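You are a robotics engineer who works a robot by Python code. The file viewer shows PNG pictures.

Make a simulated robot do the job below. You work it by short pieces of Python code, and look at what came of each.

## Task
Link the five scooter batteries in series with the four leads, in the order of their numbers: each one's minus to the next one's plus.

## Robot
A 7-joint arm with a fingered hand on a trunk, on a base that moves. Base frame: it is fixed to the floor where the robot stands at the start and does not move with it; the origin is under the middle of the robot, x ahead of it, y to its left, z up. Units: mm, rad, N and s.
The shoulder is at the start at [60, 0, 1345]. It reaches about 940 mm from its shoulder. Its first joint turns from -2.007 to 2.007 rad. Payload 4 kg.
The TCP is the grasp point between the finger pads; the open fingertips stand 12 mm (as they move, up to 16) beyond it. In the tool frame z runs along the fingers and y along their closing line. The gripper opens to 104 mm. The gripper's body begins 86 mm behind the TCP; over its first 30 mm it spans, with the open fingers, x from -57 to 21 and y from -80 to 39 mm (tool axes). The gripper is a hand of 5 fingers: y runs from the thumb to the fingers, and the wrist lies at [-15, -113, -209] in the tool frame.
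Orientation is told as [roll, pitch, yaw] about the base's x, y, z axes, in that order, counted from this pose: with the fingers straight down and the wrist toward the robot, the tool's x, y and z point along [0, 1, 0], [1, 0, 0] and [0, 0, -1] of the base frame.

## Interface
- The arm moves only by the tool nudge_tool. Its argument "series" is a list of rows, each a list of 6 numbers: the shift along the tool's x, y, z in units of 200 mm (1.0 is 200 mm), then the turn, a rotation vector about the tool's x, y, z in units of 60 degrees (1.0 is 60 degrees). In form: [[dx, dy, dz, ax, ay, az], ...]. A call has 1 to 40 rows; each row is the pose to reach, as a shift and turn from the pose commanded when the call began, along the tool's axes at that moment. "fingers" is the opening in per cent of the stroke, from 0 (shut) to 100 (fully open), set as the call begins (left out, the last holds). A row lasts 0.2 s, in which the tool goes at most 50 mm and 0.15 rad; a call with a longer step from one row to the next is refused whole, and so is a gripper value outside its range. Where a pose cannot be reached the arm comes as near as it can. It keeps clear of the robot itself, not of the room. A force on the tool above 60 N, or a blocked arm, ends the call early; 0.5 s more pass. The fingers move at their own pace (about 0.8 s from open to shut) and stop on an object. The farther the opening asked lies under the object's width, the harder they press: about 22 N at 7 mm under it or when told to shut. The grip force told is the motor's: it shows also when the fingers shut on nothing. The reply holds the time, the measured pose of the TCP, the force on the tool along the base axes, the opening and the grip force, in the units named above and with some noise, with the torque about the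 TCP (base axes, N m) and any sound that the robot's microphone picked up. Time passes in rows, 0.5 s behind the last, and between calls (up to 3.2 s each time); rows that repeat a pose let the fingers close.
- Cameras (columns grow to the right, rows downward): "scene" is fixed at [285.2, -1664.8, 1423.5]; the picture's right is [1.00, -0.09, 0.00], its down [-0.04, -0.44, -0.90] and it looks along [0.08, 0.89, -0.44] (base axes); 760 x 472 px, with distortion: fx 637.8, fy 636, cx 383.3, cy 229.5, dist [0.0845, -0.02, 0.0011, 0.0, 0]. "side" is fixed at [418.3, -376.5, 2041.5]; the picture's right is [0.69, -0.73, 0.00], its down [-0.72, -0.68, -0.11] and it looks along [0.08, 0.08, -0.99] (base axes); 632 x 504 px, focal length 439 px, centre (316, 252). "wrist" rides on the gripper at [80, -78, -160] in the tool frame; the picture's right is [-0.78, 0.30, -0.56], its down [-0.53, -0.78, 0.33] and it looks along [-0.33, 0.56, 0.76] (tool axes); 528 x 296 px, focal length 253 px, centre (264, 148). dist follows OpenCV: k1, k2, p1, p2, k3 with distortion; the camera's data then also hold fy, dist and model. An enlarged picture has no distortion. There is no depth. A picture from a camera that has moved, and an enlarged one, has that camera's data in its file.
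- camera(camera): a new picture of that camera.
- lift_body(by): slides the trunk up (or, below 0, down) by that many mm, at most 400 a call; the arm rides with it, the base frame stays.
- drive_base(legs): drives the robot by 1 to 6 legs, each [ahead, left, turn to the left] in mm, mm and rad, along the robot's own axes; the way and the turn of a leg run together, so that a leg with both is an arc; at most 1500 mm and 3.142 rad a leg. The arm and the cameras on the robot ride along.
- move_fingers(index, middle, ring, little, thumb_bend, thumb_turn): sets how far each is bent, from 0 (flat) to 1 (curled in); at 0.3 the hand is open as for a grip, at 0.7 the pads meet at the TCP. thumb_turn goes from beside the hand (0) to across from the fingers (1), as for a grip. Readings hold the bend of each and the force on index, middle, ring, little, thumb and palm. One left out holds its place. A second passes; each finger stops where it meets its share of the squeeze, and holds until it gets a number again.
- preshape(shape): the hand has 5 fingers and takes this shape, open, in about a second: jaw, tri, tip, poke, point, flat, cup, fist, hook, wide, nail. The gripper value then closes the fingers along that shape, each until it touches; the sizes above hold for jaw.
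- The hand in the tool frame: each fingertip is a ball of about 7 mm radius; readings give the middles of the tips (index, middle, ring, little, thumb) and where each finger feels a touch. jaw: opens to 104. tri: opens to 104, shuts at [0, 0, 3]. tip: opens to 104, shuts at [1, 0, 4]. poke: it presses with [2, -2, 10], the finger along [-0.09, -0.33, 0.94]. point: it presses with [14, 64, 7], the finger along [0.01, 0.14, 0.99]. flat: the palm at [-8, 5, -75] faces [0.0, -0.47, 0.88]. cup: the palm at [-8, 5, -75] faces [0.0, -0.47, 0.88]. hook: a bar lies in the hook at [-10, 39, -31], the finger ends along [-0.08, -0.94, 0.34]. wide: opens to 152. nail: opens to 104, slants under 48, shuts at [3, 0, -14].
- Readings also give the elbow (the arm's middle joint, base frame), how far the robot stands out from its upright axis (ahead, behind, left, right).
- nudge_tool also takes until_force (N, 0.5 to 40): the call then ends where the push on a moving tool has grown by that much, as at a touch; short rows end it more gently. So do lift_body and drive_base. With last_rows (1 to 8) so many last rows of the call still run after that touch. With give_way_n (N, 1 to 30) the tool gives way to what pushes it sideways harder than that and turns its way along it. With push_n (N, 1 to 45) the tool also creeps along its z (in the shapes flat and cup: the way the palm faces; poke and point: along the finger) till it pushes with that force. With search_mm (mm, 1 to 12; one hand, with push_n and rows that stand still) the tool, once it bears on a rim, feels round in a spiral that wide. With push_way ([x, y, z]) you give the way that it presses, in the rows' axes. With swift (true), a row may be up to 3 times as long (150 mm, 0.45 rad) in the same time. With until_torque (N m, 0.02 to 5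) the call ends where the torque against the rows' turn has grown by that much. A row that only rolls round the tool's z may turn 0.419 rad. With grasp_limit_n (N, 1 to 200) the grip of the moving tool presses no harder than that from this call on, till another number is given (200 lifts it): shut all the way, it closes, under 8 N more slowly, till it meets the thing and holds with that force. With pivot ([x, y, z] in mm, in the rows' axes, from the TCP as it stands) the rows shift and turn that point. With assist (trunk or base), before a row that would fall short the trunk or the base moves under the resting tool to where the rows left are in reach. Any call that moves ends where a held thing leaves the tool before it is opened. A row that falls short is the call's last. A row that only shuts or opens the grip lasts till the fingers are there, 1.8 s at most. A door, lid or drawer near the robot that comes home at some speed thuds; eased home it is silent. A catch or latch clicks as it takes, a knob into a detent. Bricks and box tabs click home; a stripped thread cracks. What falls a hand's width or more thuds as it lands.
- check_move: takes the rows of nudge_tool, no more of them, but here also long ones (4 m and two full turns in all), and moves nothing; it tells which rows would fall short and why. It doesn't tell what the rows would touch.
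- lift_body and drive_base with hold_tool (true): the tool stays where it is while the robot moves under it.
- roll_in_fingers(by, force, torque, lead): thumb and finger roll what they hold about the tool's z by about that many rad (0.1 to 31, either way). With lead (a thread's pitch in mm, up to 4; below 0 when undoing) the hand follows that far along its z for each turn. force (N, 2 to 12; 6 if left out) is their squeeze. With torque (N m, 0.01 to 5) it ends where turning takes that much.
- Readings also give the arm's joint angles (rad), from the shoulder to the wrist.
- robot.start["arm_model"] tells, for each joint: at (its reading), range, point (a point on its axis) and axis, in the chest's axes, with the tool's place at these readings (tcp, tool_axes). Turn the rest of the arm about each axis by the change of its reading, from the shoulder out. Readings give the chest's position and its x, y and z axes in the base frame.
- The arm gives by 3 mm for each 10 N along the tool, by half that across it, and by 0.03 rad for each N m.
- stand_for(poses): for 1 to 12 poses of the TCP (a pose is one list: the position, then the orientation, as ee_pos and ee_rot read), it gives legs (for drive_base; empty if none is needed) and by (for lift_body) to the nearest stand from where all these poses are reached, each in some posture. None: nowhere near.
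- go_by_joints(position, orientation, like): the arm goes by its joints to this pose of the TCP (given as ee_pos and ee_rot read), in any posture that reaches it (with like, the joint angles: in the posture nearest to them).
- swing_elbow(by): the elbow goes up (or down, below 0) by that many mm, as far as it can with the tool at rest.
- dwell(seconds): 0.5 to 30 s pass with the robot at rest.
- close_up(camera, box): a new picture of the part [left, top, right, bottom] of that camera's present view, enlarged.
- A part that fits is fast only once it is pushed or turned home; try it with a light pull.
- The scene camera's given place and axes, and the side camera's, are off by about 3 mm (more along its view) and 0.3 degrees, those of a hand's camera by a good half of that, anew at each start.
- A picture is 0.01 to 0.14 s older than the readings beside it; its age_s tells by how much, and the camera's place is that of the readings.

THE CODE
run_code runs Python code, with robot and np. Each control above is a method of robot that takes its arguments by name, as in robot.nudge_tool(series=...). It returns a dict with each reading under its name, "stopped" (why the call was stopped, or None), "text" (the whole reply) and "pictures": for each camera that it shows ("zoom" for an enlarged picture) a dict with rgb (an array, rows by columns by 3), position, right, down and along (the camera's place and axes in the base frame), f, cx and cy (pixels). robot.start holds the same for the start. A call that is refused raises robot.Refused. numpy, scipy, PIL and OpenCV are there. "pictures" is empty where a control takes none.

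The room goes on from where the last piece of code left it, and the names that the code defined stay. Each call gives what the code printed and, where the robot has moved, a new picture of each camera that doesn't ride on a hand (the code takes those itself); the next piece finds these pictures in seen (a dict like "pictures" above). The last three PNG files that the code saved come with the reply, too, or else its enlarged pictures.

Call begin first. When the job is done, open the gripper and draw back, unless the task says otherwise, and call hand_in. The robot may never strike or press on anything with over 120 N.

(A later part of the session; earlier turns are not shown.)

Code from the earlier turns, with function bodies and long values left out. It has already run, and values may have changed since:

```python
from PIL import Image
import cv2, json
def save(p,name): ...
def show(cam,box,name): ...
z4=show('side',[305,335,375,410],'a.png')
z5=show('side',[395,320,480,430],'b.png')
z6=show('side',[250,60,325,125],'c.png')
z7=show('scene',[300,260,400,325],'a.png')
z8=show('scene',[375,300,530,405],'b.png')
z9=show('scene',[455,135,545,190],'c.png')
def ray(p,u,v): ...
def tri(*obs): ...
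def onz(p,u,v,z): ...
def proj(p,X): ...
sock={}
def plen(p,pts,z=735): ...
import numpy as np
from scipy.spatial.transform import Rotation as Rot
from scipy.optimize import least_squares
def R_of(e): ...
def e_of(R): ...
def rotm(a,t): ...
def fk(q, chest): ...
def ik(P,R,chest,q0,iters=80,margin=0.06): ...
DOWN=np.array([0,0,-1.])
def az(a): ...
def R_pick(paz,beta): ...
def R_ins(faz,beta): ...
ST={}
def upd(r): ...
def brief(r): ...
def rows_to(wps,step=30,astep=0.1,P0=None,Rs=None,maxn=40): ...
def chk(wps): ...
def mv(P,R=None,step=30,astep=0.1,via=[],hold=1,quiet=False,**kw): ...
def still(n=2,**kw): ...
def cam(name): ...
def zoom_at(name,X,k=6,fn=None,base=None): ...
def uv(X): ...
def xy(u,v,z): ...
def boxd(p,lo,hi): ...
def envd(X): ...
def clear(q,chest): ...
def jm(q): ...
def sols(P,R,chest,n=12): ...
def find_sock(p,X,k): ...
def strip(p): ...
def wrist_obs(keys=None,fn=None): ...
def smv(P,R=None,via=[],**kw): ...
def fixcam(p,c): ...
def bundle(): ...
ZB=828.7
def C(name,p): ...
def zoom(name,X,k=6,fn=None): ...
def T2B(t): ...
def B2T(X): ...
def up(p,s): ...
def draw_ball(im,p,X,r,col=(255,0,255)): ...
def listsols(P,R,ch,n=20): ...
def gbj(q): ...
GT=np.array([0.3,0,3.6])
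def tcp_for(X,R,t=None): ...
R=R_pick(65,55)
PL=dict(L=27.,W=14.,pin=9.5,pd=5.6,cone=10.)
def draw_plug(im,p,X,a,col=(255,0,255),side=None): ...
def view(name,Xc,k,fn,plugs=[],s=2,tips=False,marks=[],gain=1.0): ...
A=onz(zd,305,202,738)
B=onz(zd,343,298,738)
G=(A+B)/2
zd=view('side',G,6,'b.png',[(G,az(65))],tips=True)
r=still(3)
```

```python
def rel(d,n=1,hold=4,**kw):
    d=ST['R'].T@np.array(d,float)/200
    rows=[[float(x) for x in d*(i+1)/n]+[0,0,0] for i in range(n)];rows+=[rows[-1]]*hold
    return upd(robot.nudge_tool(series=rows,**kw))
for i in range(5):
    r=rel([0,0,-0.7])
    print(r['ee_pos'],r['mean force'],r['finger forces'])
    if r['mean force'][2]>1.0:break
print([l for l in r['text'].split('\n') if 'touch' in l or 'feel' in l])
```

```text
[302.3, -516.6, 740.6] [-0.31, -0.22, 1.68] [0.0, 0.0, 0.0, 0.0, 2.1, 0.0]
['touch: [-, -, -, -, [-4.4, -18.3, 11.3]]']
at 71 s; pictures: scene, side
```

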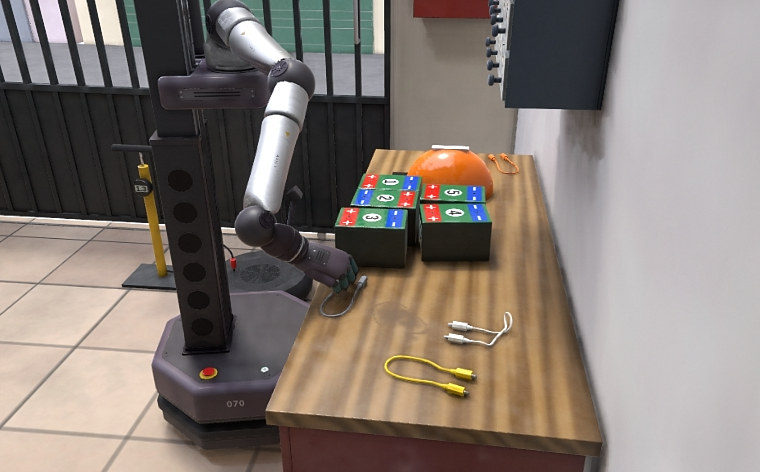

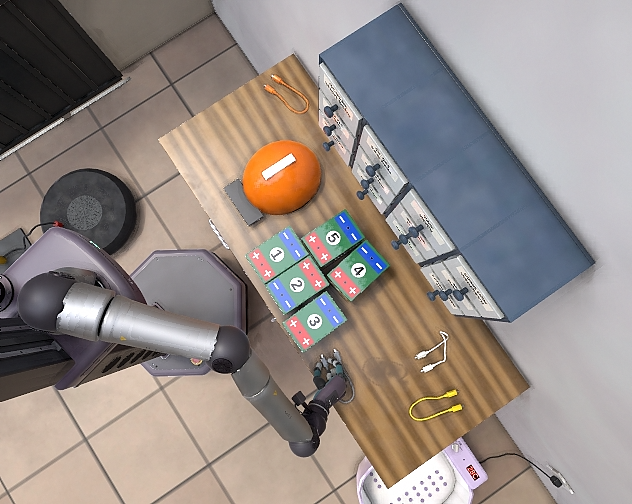

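```python
r=rel([0,0,0.3],hold=2)
r=still(5,fingers=0);print(r['text'])
zw=view('wrist',G,5,'a.png',[(G,az(65))],tips=True,gain=1.4)
```

```text
clock: 73.9
ee_pos: [303.2, -518.1, 742.0]
ee_rot: [0.61, 0.002, -0.435]
contact_force: [0.6, 0.2, 0.8]
mean force: [0.1, 0.41, 1.41]
torque: [0.0, -0.02, 0.02]
finger_gap: 11.0
finger_force: 10.6
shape: tip
bend: [0.66, 0.99, 1.0, 1.0, 0.65, 1.0]
finger forces: [8.2, 0.0, 0.1, 0.1, 8.2, 0.0]
fingertips: [[0.9, 11.4, 2.9], [-8.3, -3.2, -57.4], [-24.4, -6.5, -64.3], [-35.9, -6.2, -70.3], [1.6, -12.8, 2.5]]
touch: [[-0.3, 6.9, 4.8], -, -, -, [0.5, -7.2, 3.8]]
joint angles: [1.108, 1.785, -0.918, 0.74, -1.183, -1.482, 1.705]
elbow: [213.7, -304.1, 1101.7]
joints allow a turn about the tool's z of: [1.222, -0.349]
trunk travel left (down, up): [-756.0, 234.0]
robot x, y, heading: [2.5, -1.1, 0.003]
stands out: [335.0, 276.0, 276.0, 648.0]
chest position: [1.1, -1.4, 1176.9]
chest axes: [[1.0, 0.0, -0.0007], [0.0, 1.0, 0.0015], [0.0007, -0.0015, 1.0]]
at 74 s; pictures: scene, side, a.png
```

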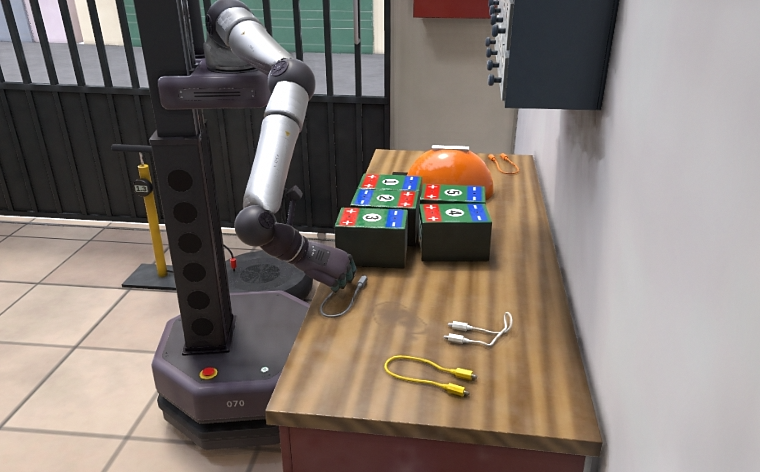

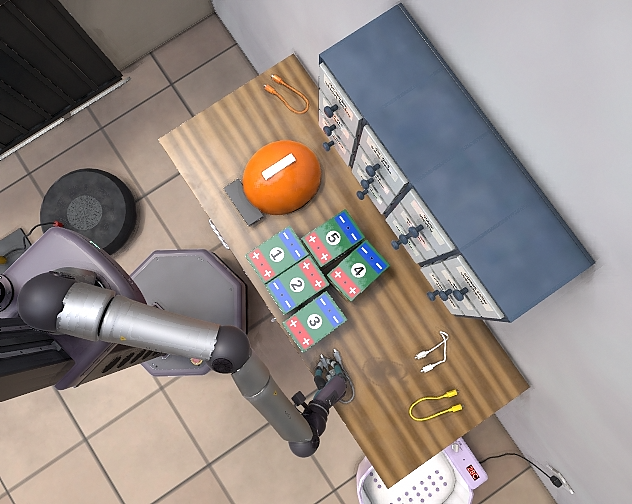

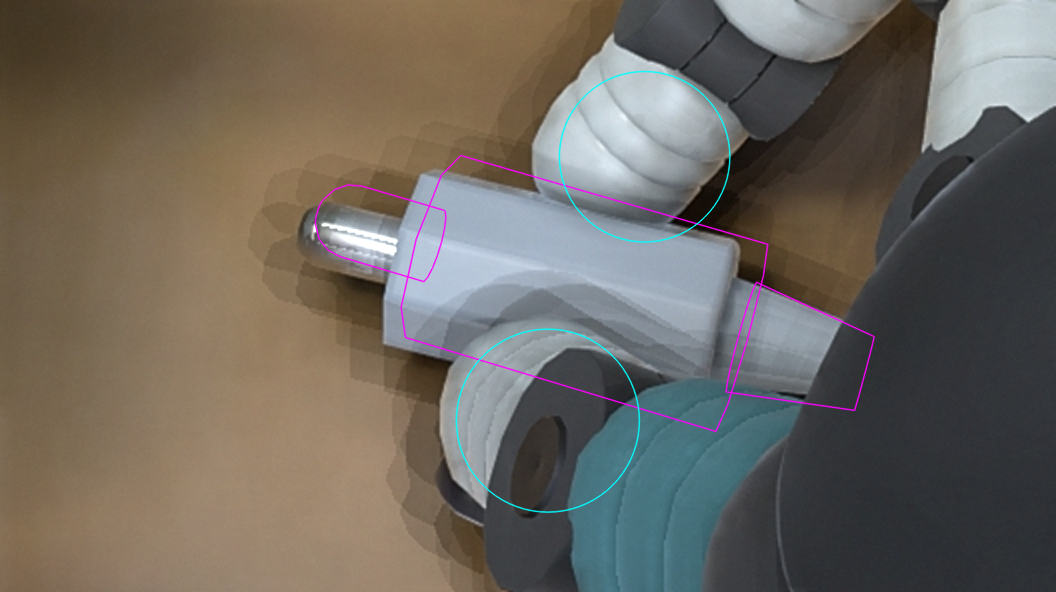

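```python
r=upd(robot.dwell(seconds=1.5));print(r['finger_force'],r['finger forces'],r['ee_pos'])
HX=B2T(G);HA=ST['R'].T@az(65);print(HX,HA)
r=rel([0,0,40],n=8,hold=3);brief(r);print(r['finger forces'])
def held(): return (T2B(HX),ST['R']@HA)
zw=view('wrist',T2B(HX),5,'a.png',[held()],tips=True,gain=1.4)
zs=view('scene',T2B(HX),4,'b.png',[held()],s=1.5)
```

```text
10.2 [8.1, 0.0, 0.0, 0.0, 8.2, 0.0] [303.2, -518.1, 742.0]
[ 0.69 -0.46  5.36] [0.82 0.   0.57]
pos [303.7, -517.3, 782.4] rot [0.61, 0.002, -0.433] F [0.14, 0.2, -0.17] gap 11.2 ff 10.3 stop None
   | touch: [[0.0, 6.6, 5.0], -, -, -, [-0.4, -6.5, 3.6]]
[7.5, 0.1, 0.0, 0.0, 7.7, 0.0]
at 78 s; pictures: scene, side, a.png, b.png
```

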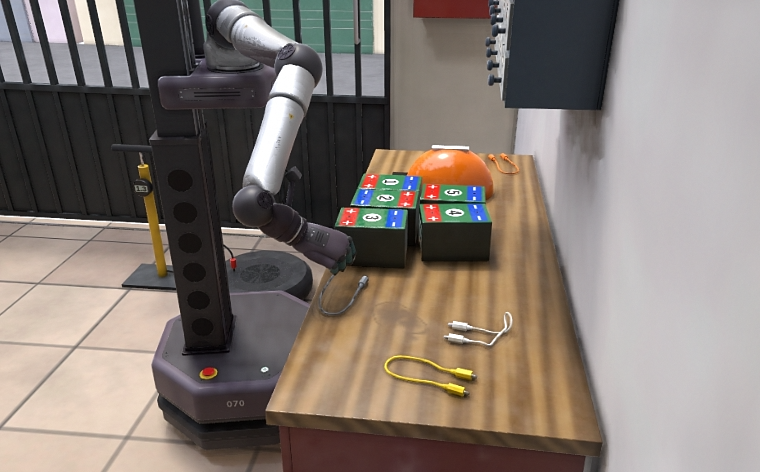

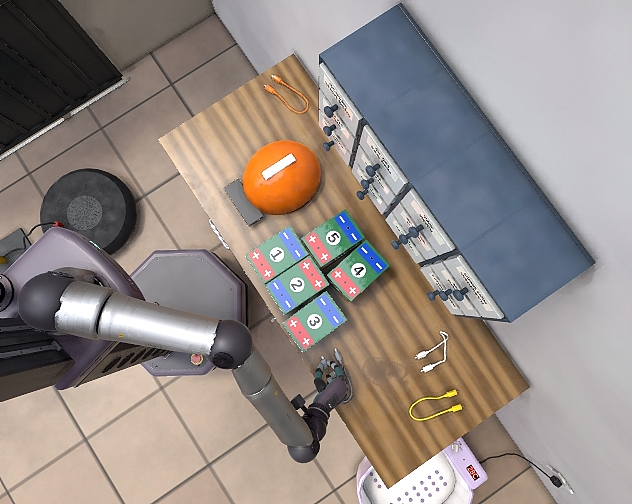

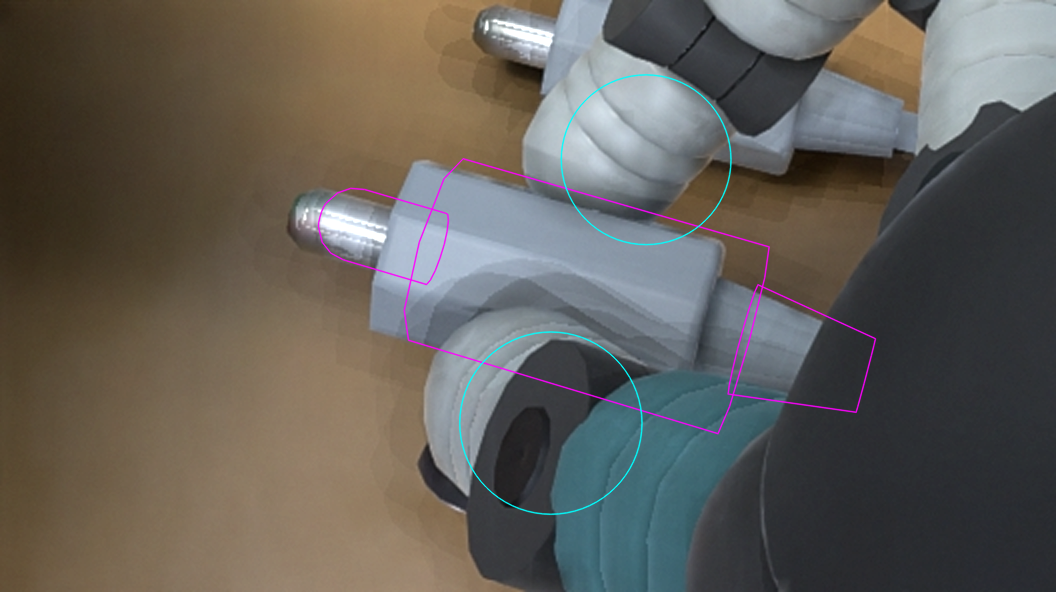

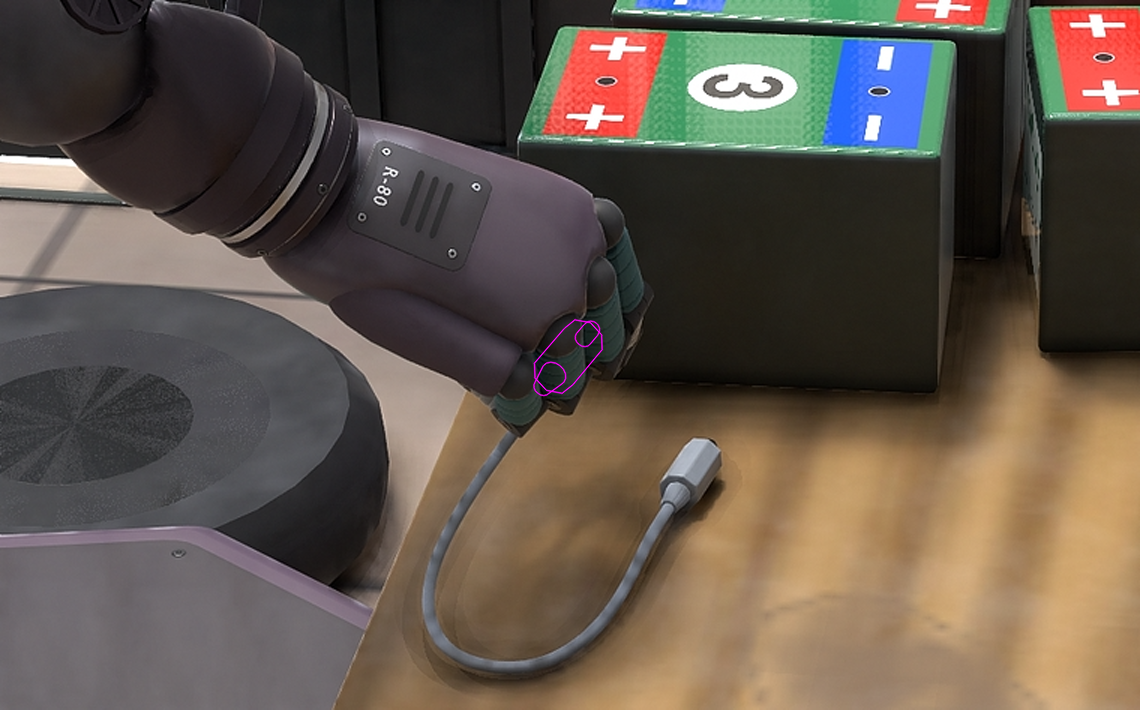

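```python
smv(np.array([370,-570,1010.]),R,via=[(np.array([320,-550,860.]),R)],step=12,hold=4)
zw=view('wrist',T2B(HX),5,'a.png',[held()],tips=True,gain=1.4)
zs=view('scene',T2B(HX)+[0,0,-110],2.2,'b.png',[held()],s=1.5)
zd=view('side',T2B(HX)+[0,0,-110],3,'c.png',[held()],s=1.5)
```

```text
pos [369.8, -569.6, 1010.3] rot [0.61, 0.002, -0.433] F [0.07, -0.06, 0.13] gap 11.1 ff 9.6 stop None
   | touch: [[-0.2, 6.7, 5.2], -, -, -, [0.2, -7.2, 4.6]]
at 85 s; pictures: scene, side, a.png, b.png, c.png
```

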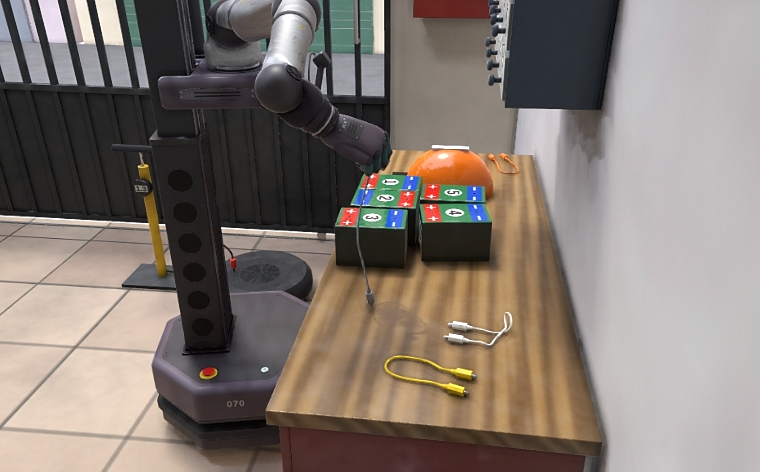

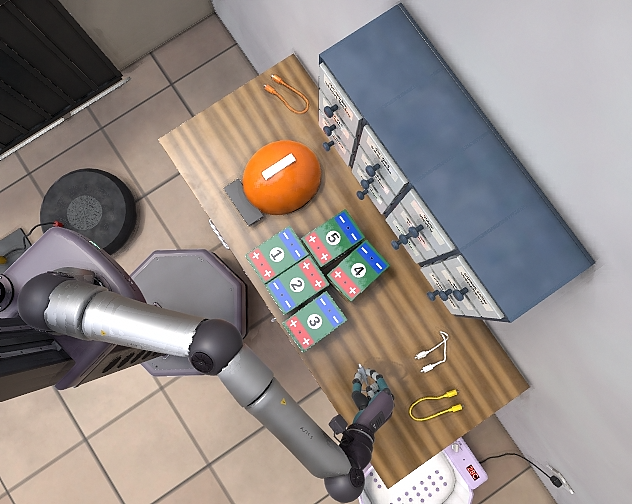

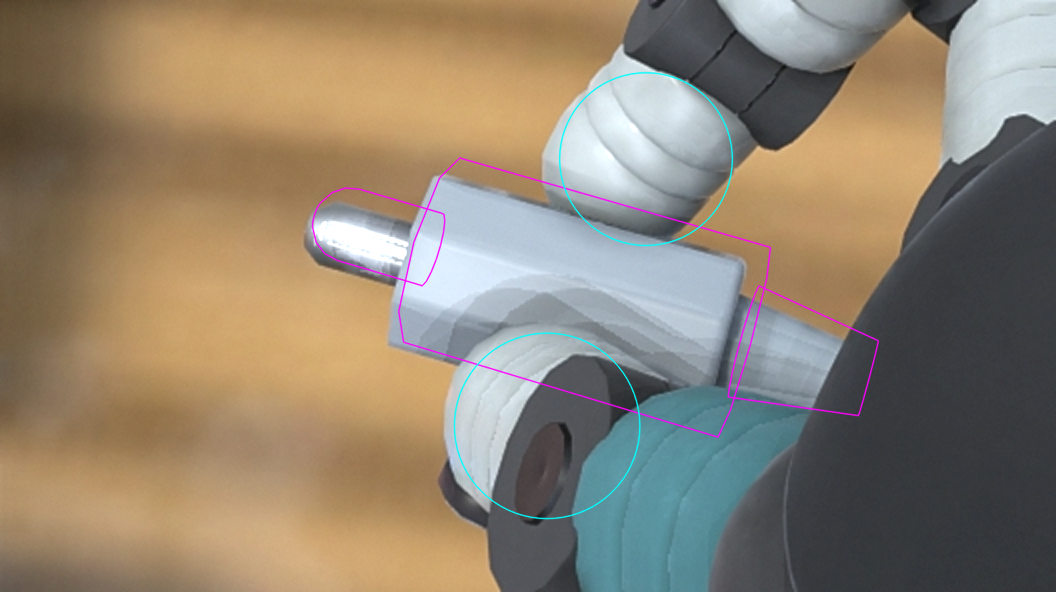

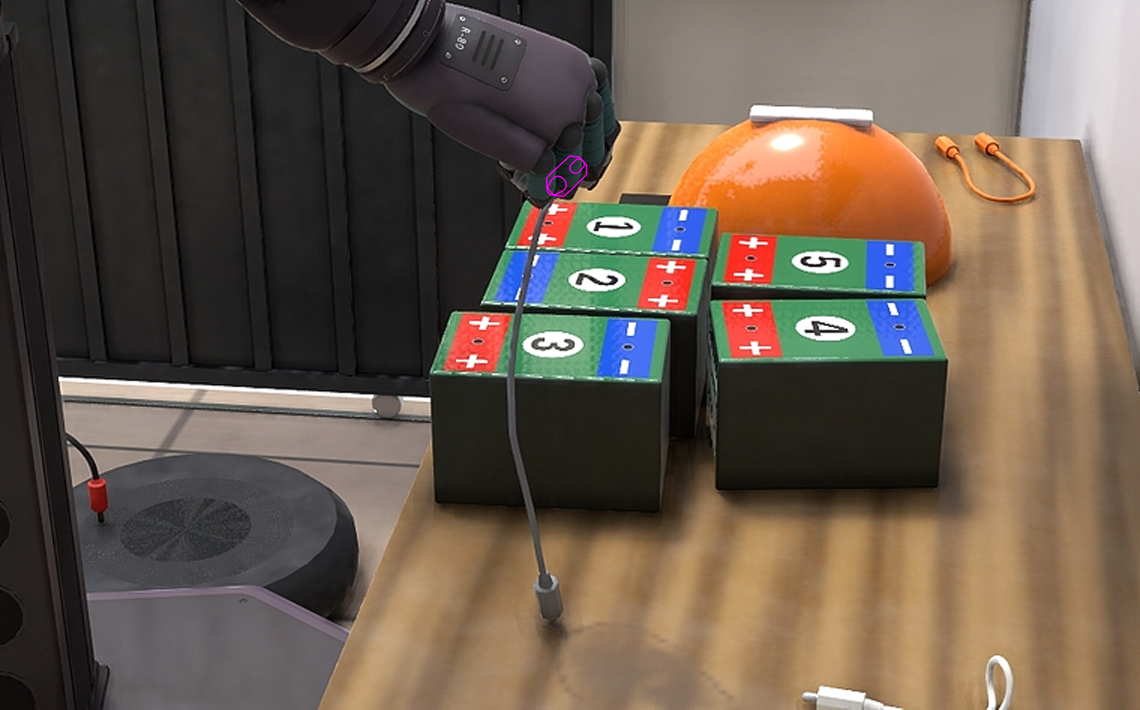

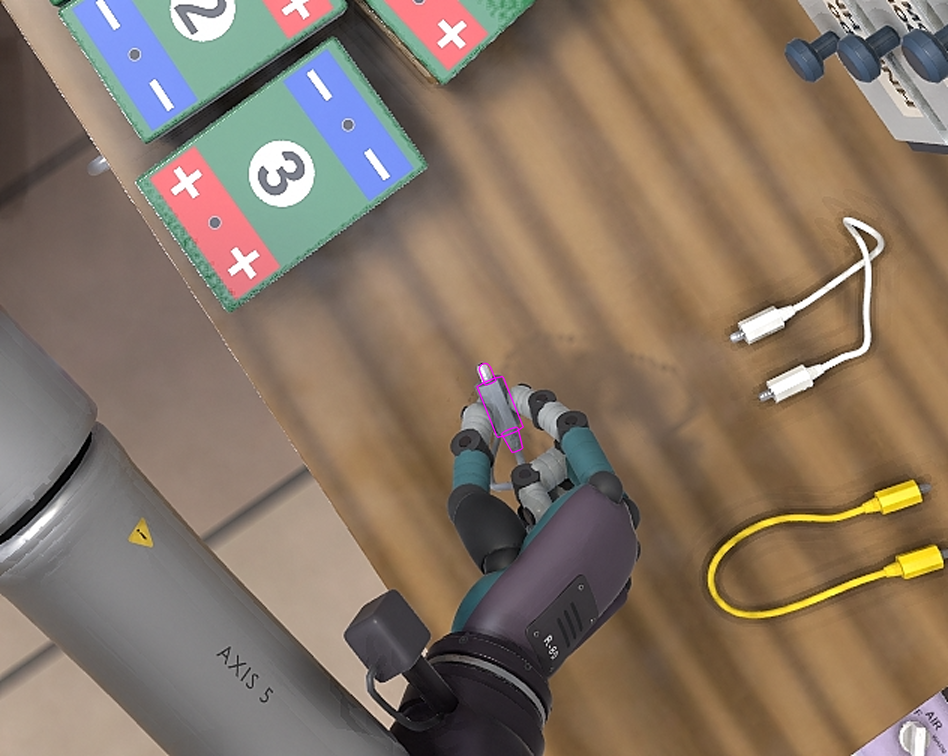

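```python
def R_gen(paz,tilt,beta=55):
    Rp=R_pick(paz,beta);ax=np.cross(az(paz),DOWN)
    return rotm(ax,np.radians(tilt))@Rp
assert np.allclose(R_gen(180,90),R_ins(0,55),atol=1e-6)
def simpath(wps,q=None,ch=None,step=30,astep=0.12,P0=None,Rs=None):
    q=ST['q'].copy() if q is None else q;ch=ST['chest'] if ch is None else ch
    Pa=ST['P'] if P0 is None else P0;Ra=ST['R'] if Rs is None else Rs;out=[]
    for P,R in wps:
        P=np.array(P,float);rv=Rot.from_matrix(Ra.T@R).as_rotvec()
        n=int(max(1,np.ceil(np.linalg.norm(P-Pa)/step),np.ceil(np.linalg.norm(rv)/astep)));okk=True;cl=1e9
        for k in range(1,n+1):
            q,ok=ik(Pa+(P-Pa)*k/n,Ra@Rot.from_rotvec(rv*k/n).as_matrix(),ch,q);okk&=ok;cl=min(cl,clear(q,ch))
        print(np.round(P),okk,q,'cl %.0f'%cl);Pa,Ra=P,R
    return q
P0=ST['P'].copy();P1=np.array([450,-570,1030.])
wps=[(P0+(P1-P0)*s,R_gen(65+105*s,90*s)) for s in np.linspace(0,1,7)[1:]]
simpath(wps)
r=smv(*wps[-1],via=wps[:-1],astep=0.07,hold=5)
print(ST['q'],r['finger forces'])
zw=view('wrist',T2B(HX),5,'a.png',[held()],tips=True,gain=1.4)
zs=view('scene',T2B(HX)+[0,0,-80],2.2,'b.png',[held()],s=1.5)
zd=view('scene',T2B(HX),6,'c.png',[held()],s=1.5)
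```

```text
[ 383. -570. 1014.] True [ 1.01  1.39 -1.09  0.58 -1.38 -1.66  1.86] cl 186
[ 397. -570. 1017.] True [ 0.93  1.36 -1.14  0.64 -1.41 -1.64  1.49] cl 160
[ 410. -570. 1020.] True [ 0.85  1.33 -1.15  0.76 -1.39 -1.63  1.06] cl 150
[ 423. -570. 1023.] True [ 0.83  1.31 -1.12  0.83 -1.34 -1.66  0.62] cl 151
[ 437. -570. 1027.] True [ 0.91  1.35 -1.05  0.76 -1.26 -1.75  0.26] cl 156
[ 450. -570. 1030.] True [ 1.1   1.48 -0.95  0.4  -1.17 -1.87  0.07] cl 162
Traceback (most recent call last):
  File "code24", line 19, in <module>
    r=smv(*wps[-1],via=wps[:-1],astep=0.07,hold=5)
  File "code12", line 7, in smv
    return mv(P,R,via=via,**kw)
AssertionError: 41
at 85 s; pictures: scene, side
```

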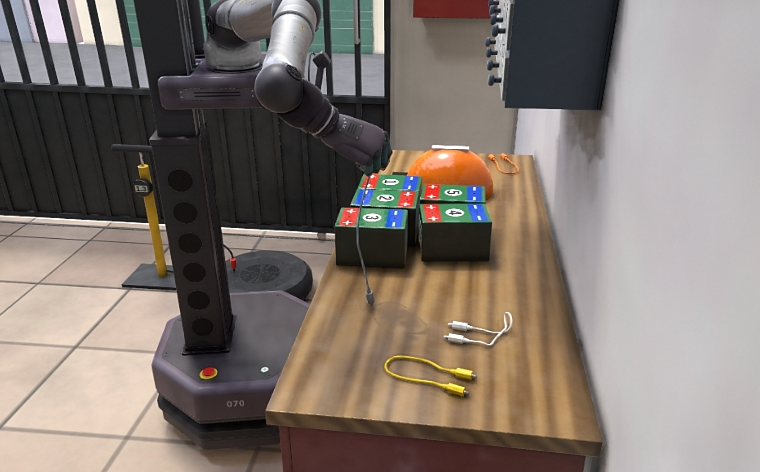

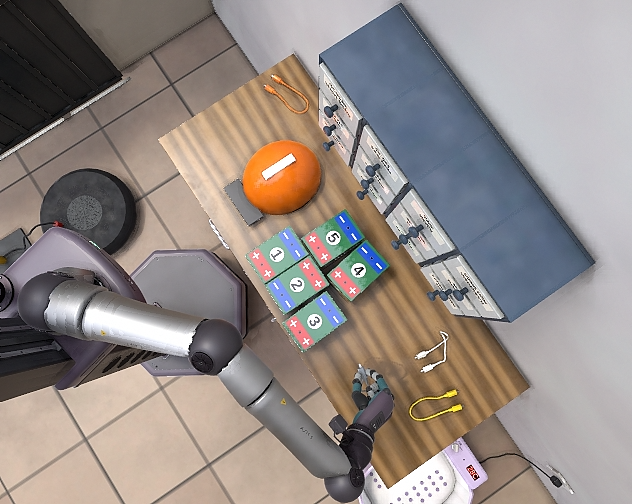

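```python
P0=ST['P'].copy();P1=np.array([420,-530,1050.])
wps=[(P0+(P1-P0)*s,R_gen(65+95*s,90*s)) for s in np.linspace(0,1,7)[1:]]
r=smv(*wps[-1],via=wps[:-1],astep=0.08,hold=5)
print(ST['q'],r['finger forces'])
zw=view('wrist',T2B(HX),5,'a.png',[held()],tips=True,gain=1.4)
zs=view('scene',T2B(HX)+[0,0,-80],2.2,'b.png',[held()],s=1.5)
zd=view('scene',T2B(HX),6,'c.png',[held()],s=1.5)
```

```text
pos [419.6, -530.8, 1049.6] rot [-0.961, 0.003, 1.214] F [-0.04, 0.13, -0.2] gap 11.2 ff 9.2 stop None
   | touch: [[1.2, 5.5, 5.0], -, -, -, [1.5, -8.4, 4.7]]
[ 0.89  1.2  -0.88  1.07 -1.34 -1.82 -0.17] [7.5, 0.0, 0.0, 0.0, 7.8, 0.0]
at 93 s; pictures: scene, side, a.png, b.png, c.png
```

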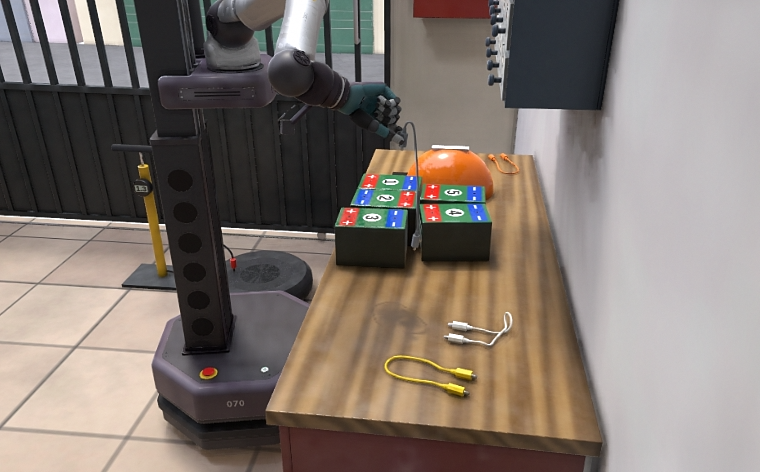

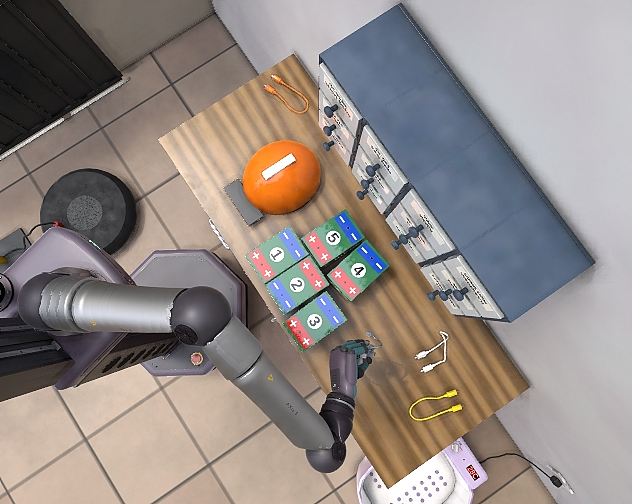

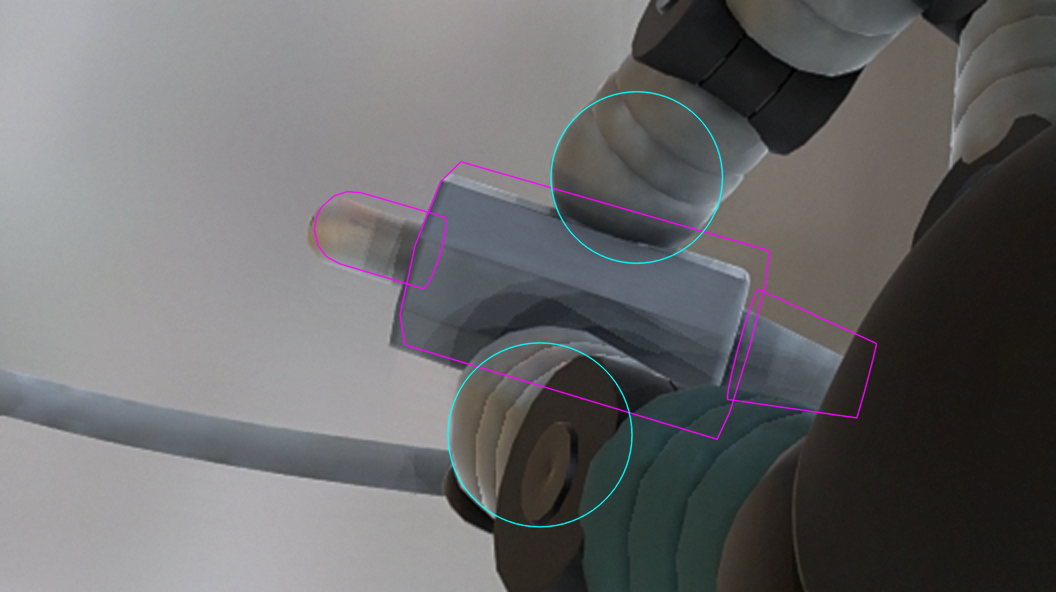

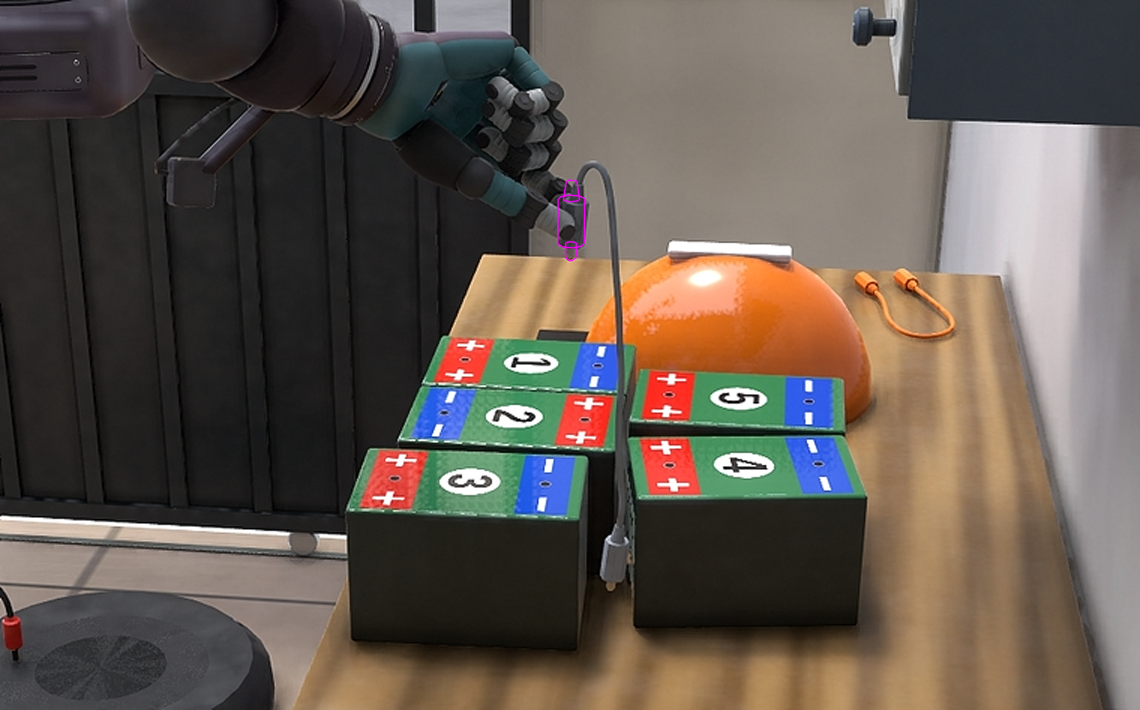

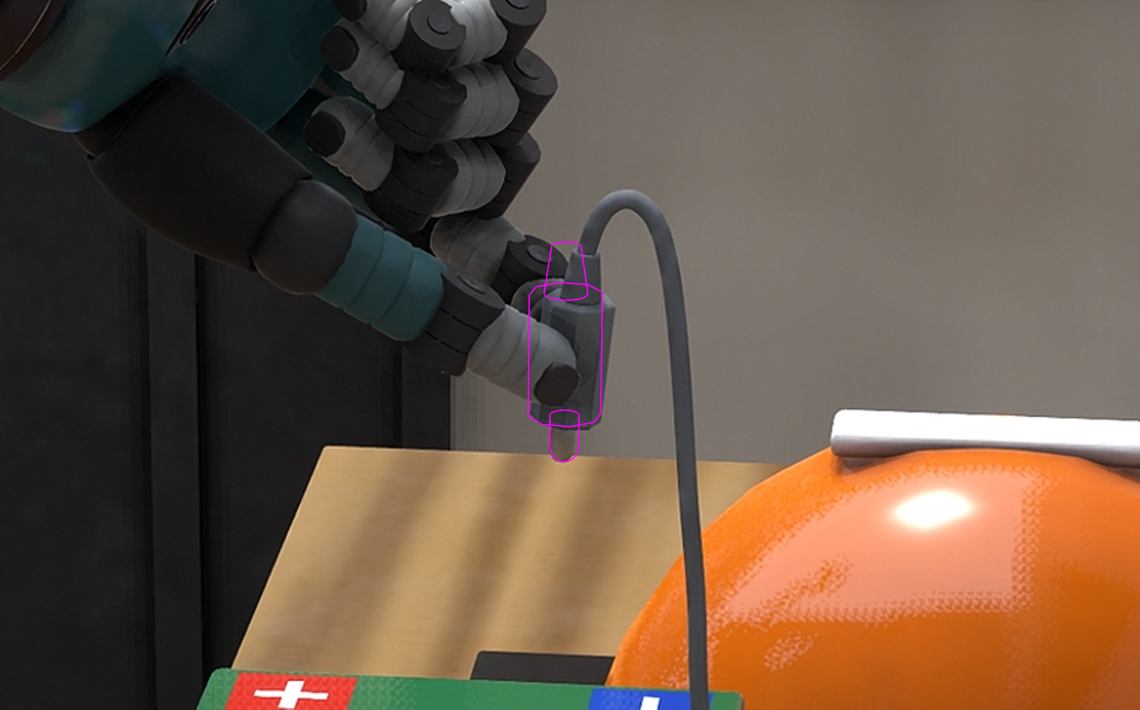

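```python
o,d=ray(zs,611,590);print([ (o+d*(y-o[1])/d[1]).round(1) for y in (-560,-545,-530)])
zd2=view('side',np.array([440,-545,900.]),6,'a.png',[held()],s=1.5)
```

```text
[array([ 446.6, -560. ,  823.9]), array([ 448.8, -545. ,  815.8]), array([ 451. , -530. ,  807.7])]
at 93 s; pictures: a.png
```

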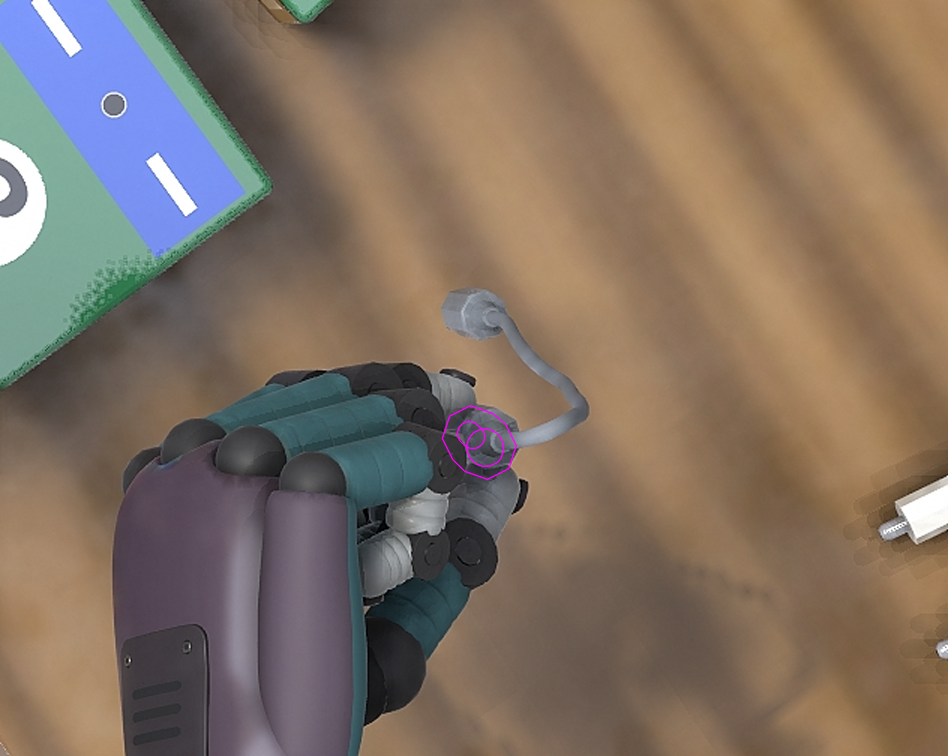

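```python
def fitplug(obs,X0,a0,wz=None):
    # obs: (picture,u,v,offset along the axis)
    def res(x):
        X=x[:3];a=x[3:]/np.linalg.norm(x[3:]);r=[]
        for p,u,v,o in obs:
            Y=X+a*o;r+=list((proj(p,Y)-[u,v])*((Y-p['position'])@p['along'])/p['f'])
        r+=list((X-X0)*0.02)+list((a-a0)*0.3)+[np.linalg.norm(x[3:])-1]
        if wz is not None: r+=[X[2]-wz,a[2]*30]
        return r
    s=least_squares(res,np.r_[X0,a0]);print('res',np.round(s.fun[:2*len(obs)],1));return s.x[:3],s.x[3:]/np.linalg.norm(s.x[3:])
X,a=fitplug([(zw,343,236,20),(zw,735,350,-13),(zd,564,447,20),(zd,585,254,-23),(zd2,502,441,-23)],*held())
HX=B2T(X);HA=ST['R'].T@a;print(HX,HA,np.degrees(np.arctan2(HA[0],HA[2])),a)
Bt,e=tri((zd2,497,316),(zs,619,527));print(Bt,e,Bt-ST['P'])
offB=np.array([Bt[0]-ST['P'][0]-2,Bt[1]-ST['P'][1],Bt[2]-46-ST['P'][2]]);print(offB)
Tp=xy(622,-135,ZB)
Rc=ST['R'].copy()
wps=[(ST['P']+[0,0,60],Rc),(Tp-offB+[0,0,40],Rc),(Tp-offB+[0,0,12],Rc)]
simpath(wps)
```

```text
res [-0.1 -0.3 -0.1  0.1 -0.   0.7  0.1 -0.8  0.1  0.1]
[ 0.16 -0.39  7.31] [ 0.87 -0.03  0.5 ] 59.97242285894287 [-0.09  0.   -1.  ]
[ 453.99 -541.73  856.67] [0.7, 0.7] [  34.39  -10.93 -192.93]
[  32.39  -10.93 -238.93]
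[ 420. -531. 1110.] True [ 0.89  1.12 -0.9   1.04 -1.36 -1.85 -0.07] cl 204
[ 545. -256. 1108.] True [ 0.09  0.74 -0.97  1.83 -1.33 -1.46 -0.21] cl 141
[ 545. -256. 1080.] True [ 0.11  0.8  -0.93  1.84 -1.29 -1.47 -0.27] cl 141
at 93 s; pictures: none, as the robot has not moved
```

```python
def ease(P1,R1=None,n=20,P0=None,Rs=None):
    P0=ST['P'] if P0 is None else P0;Rs=ST['R'] if Rs is None else Rs;R1=Rs if R1 is None else R1
    rv=Rot.from_matrix(Rs.T@R1).as_rotvec();out=[]
    for k in range(1,n+1):
        s=0.5-0.5*np.cos(np.pi*k/n);out.append((P0+(np.array(P1,float)-P0)*s,Rs@Rot.from_rotvec(rv*s).as_matrix()))
    return out
def run(wps,hold=2,**kw):
    return smv(*wps[-1],via=wps[:-1],step=45,astep=0.14,hold=hold,**kw)
w1=ease(wps[0][0],Rc,5);w2=ease(wps[1][0],Rc,20,P0=wps[0][0]);w3=ease(wps[2][0],Rc,4,P0=wps[1][0])
r=run(w1+w2+w3,hold=5)
print(ST['q'],r['finger forces'])
zw=view('wrist',T2B(HX),5,'a.png',[held()],tips=True,gain=1.4)
zs=view('scene',Tp+[0,0,20],5,'b.png',s=1.5,marks=[Tp])
zd=view('side',Tp,5,'c.png',[held()],s=1.5,marks=[Tp])
```

```text
pos [543.1, -253.6, 1081.6] rot [-0.963, -0.001, 1.219] F [-0.21, 0.09, -0.44] gap 10.7 ff 9.3 stop None
   | touch: [[0.5, 6.2, 4.8], -, -, -, [-0.4, -7.5, 5.4]]
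[ 0.18  0.73 -0.83  1.85 -1.34 -1.4  -0.29] [7.6, 0.1, 0.1, 0.1, 7.5, 0.0]
at 101 s; pictures: scene, side, a.png, b.png, c.png
```

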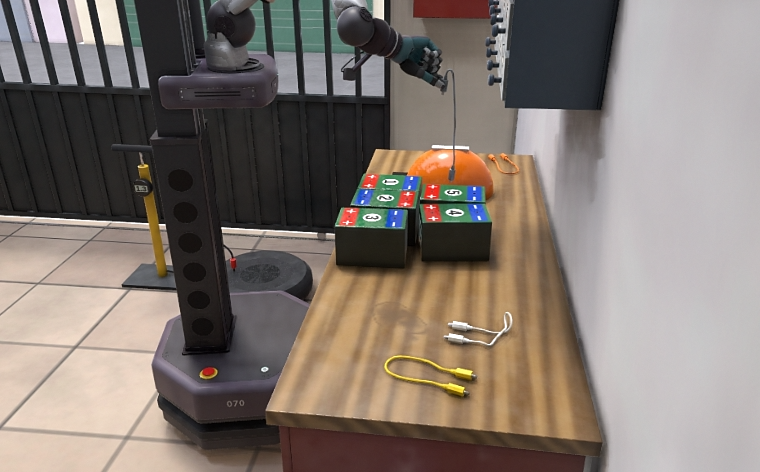

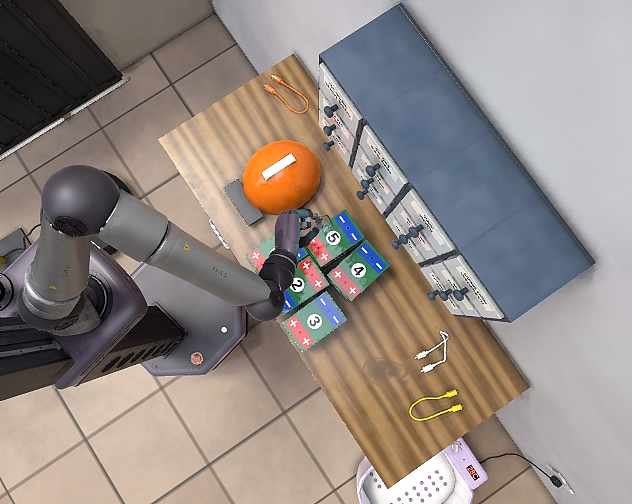

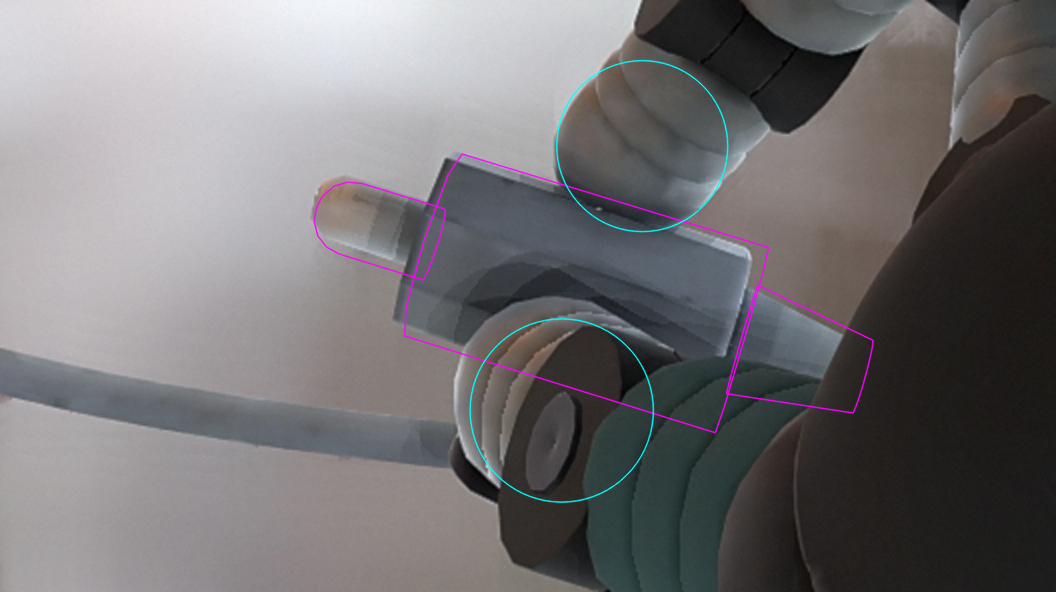

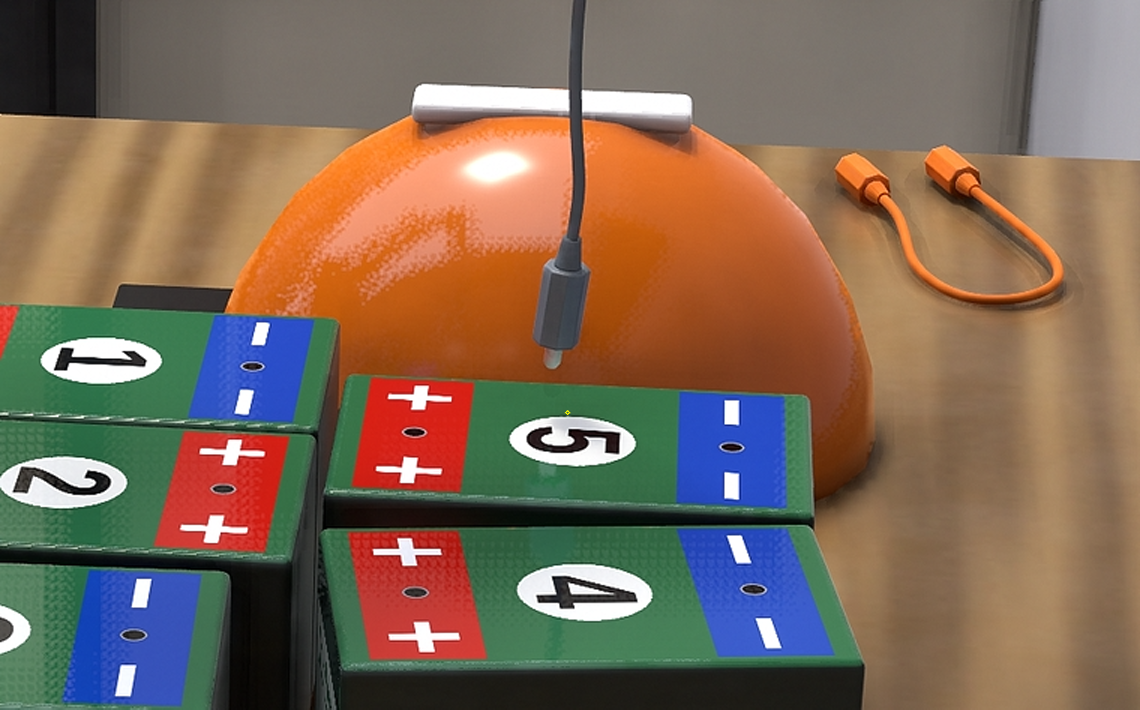

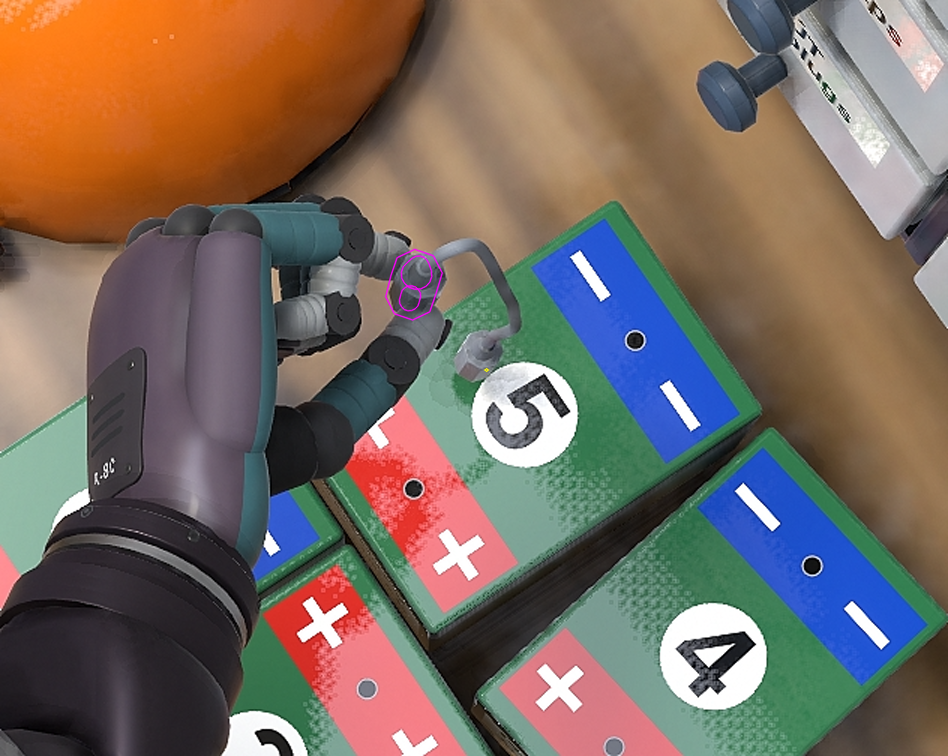

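```python
def R_for(faz,HA_=None):
    a=HA if HA_ is None else HA_
    beta=np.degrees(np.arctan2(a[0],a[2]));R=R_ins(faz,beta)
    v=R@a;ax=np.cross(v,DOWN);n=np.linalg.norm(ax)
    return rotm(ax/n,np.arcsin(n))@R if n>1e-6 else R
def pose_ins(k,h,faz):
    R=R_for(faz);return sock[k]+np.array([0,0,h])-R@(HX+HA*23),R
CAMC=np.array([84,-85,-170.])
for f in [0,10,20]:
    P,R=pose_ins('4-',-10,f);print(f,P,uv(P+R@CAMC))
    simpath([([543,-254,1063],Rc),([565,-300,1030],Rc),([588,-360,970],R_for((f-20)/2)),pose_ins('4-',40,f),(P,R)])
```

```text
0 [ 600.97 -404.46  845.54] [ 508.15 -388.66  855.58]
[ 543. -254. 1063.] True [ 0.19  0.77 -0.81  1.85 -1.31 -1.4  -0.33] cl 144
[ 565. -300. 1030.] True [ 0.31  0.93 -0.76  1.67 -1.27 -1.43 -0.31] cl 113
[ 588. -360.  970.] True [ 0.55  1.23 -0.67  1.26 -1.27 -1.6  -0.36] cl 100
[ 601. -404.  896.] True [ 0.75  1.55 -0.65  0.69 -1.32 -1.66 -0.25] cl 57
[ 601. -404.  846.] True [ 0.79  1.68 -0.63  0.55 -1.31 -1.62 -0.25] cl 7
10 [ 601.02 -405.55  845.54] [ 532.55 -416.68  855.58]
[ 543. -254. 1063.] True [ 0.19  0.77 -0.81  1.85 -1.31 -1.4  -0.33] cl 144
[ 565. -300. 1030.] True [ 0.31  0.93 -0.76  1.67 -1.27 -1.43 -0.31] cl 113
[ 588. -360.  970.] True [ 0.58  1.26 -0.67  1.17 -1.32 -1.66 -0.36] cl 96
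[ 601. -406.  896.] True [ 0.88  1.72 -0.64  0.23 -1.39 -1.75 -0.09] cl 61
[ 601. -406.  846.] False [ 0.93  1.84 -0.65  0.09 -1.39 -1.69 -0.09] cl 16
20 [ 601.25 -406.62  845.54] [ 561.43 -440.04  855.58]
[ 543. -254. 1063.] True [ 0.19  0.77 -0.81  1.85 -1.31 -1.4  -0.33] cl 144
[ 565. -300. 1030.] True [ 0.31  0.93 -0.76  1.67 -1.27 -1.43 -0.31] cl 113
[ 588. -360.  970.] True [ 0.61  1.3  -0.67  1.07 -1.37 -1.72 -0.34] cl 91
[ 601. -407.  896.] False [ 0.92  1.76 -0.65  0.09 -1.43 -1.84 -0.1 ] cl 70
[ 601. -407.  846.] False [ 0.92  1.83 -0.66  0.09 -1.44 -1.78 -0.15] cl 27
at 101 s; pictures: none, as the robot has not moved
```

```python
def drive_to(u,v,hold=True,head=None):
    x,y,h=ST['r']['robot x, y, heading'];T=xy(u,v,0);d=T[:2]-[x,y]
    a=np.cos(h)*d[0]+np.sin(h)*d[1];l=-np.sin(h)*d[0]+np.cos(h)*d[1]
    r=upd(robot.drive_base(legs=[[float(a),float(l),0.]],hold_tool=hold));brief(r);print(r['robot x, y, heading'],ST['q'],r['elbow']);return r
q=ST['q'].copy()
for v in np.linspace(0,-300,6):
    ch=np.r_[xy(0,v,ST['chest'][2]),0];q,ok=ik(ST['P'],ST['R'],ch,q);print(ok,q,round(clear(q,ch)))
P,R=pose_ins('4-',-10,20)
simpath([([543,-254,1063],Rc),([565,-300,1030],Rc),([588,-360,970],R_for(0)),pose_ins('4-',40,20),(P,R)],q=q,ch=ch)
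```

```text
True [ 0.18  0.74 -0.83  1.84 -1.35 -1.4  -0.29] 144
True [ 0.03  0.66 -0.82  1.95 -1.29 -1.28 -0.31] 144
True [-0.12  0.6  -0.79  2.03 -1.21 -1.16 -0.32] 144
True [-0.26  0.55 -0.76  2.07 -1.11 -1.02 -0.33] 144
True [-0.4   0.53 -0.71  2.09 -0.99 -0.89 -0.35] 144
True [-0.53  0.53 -0.67  2.07 -0.86 -0.76 -0.38] 144
[ 543. -254. 1063.] True [-0.53  0.58 -0.66  2.07 -0.8  -0.79 -0.41] cl 144
[ 565. -300. 1030.] True [-0.38  0.73 -0.66  1.99 -0.83 -0.93 -0.4 ] cl 113
[ 588. -360.  970.] True [-0.05  1.06 -0.63  1.68 -1.09 -1.41 -0.5 ] cl 91
[ 601. -407.  896.] True [ 0.19  1.39 -0.63  1.17 -1.31 -1.65 -0.49] cl 71
[ 601. -407.  846.] True [ 0.21  1.5  -0.61  1.08 -1.28 -1.62 -0.52] cl 37
at 101 s; pictures: none, as the robot has not moved
```

```python
Pkeep=ST['P'].copy()
r=drive_to(0,-280)
zs=view('scene',Tp+[0,0,20],5,'b.png',s=1.2,marks=[Tp])
zd=view('side',Tp,5,'c.png',[held()],s=1.2,marks=[Tp])
```

```text
pos [543.3, -255.9, 1080.9] rot [-0.965, -0.001, 1.219] F [0.1, -0.2, -0.6] gap 0.0 ff 13.4 stop stopped in leg 1: the held thing left the tool; the commanded pose is now the measured one
   | heard: thud
[-38.9, -165.7, 0.0] [-0.23  0.56 -0.75  2.06 -1.13 -1.04 -0.34] [199.6, -125.0, 1474.0]
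at 106 s; pictures: scene, side, b.png, c.png
```

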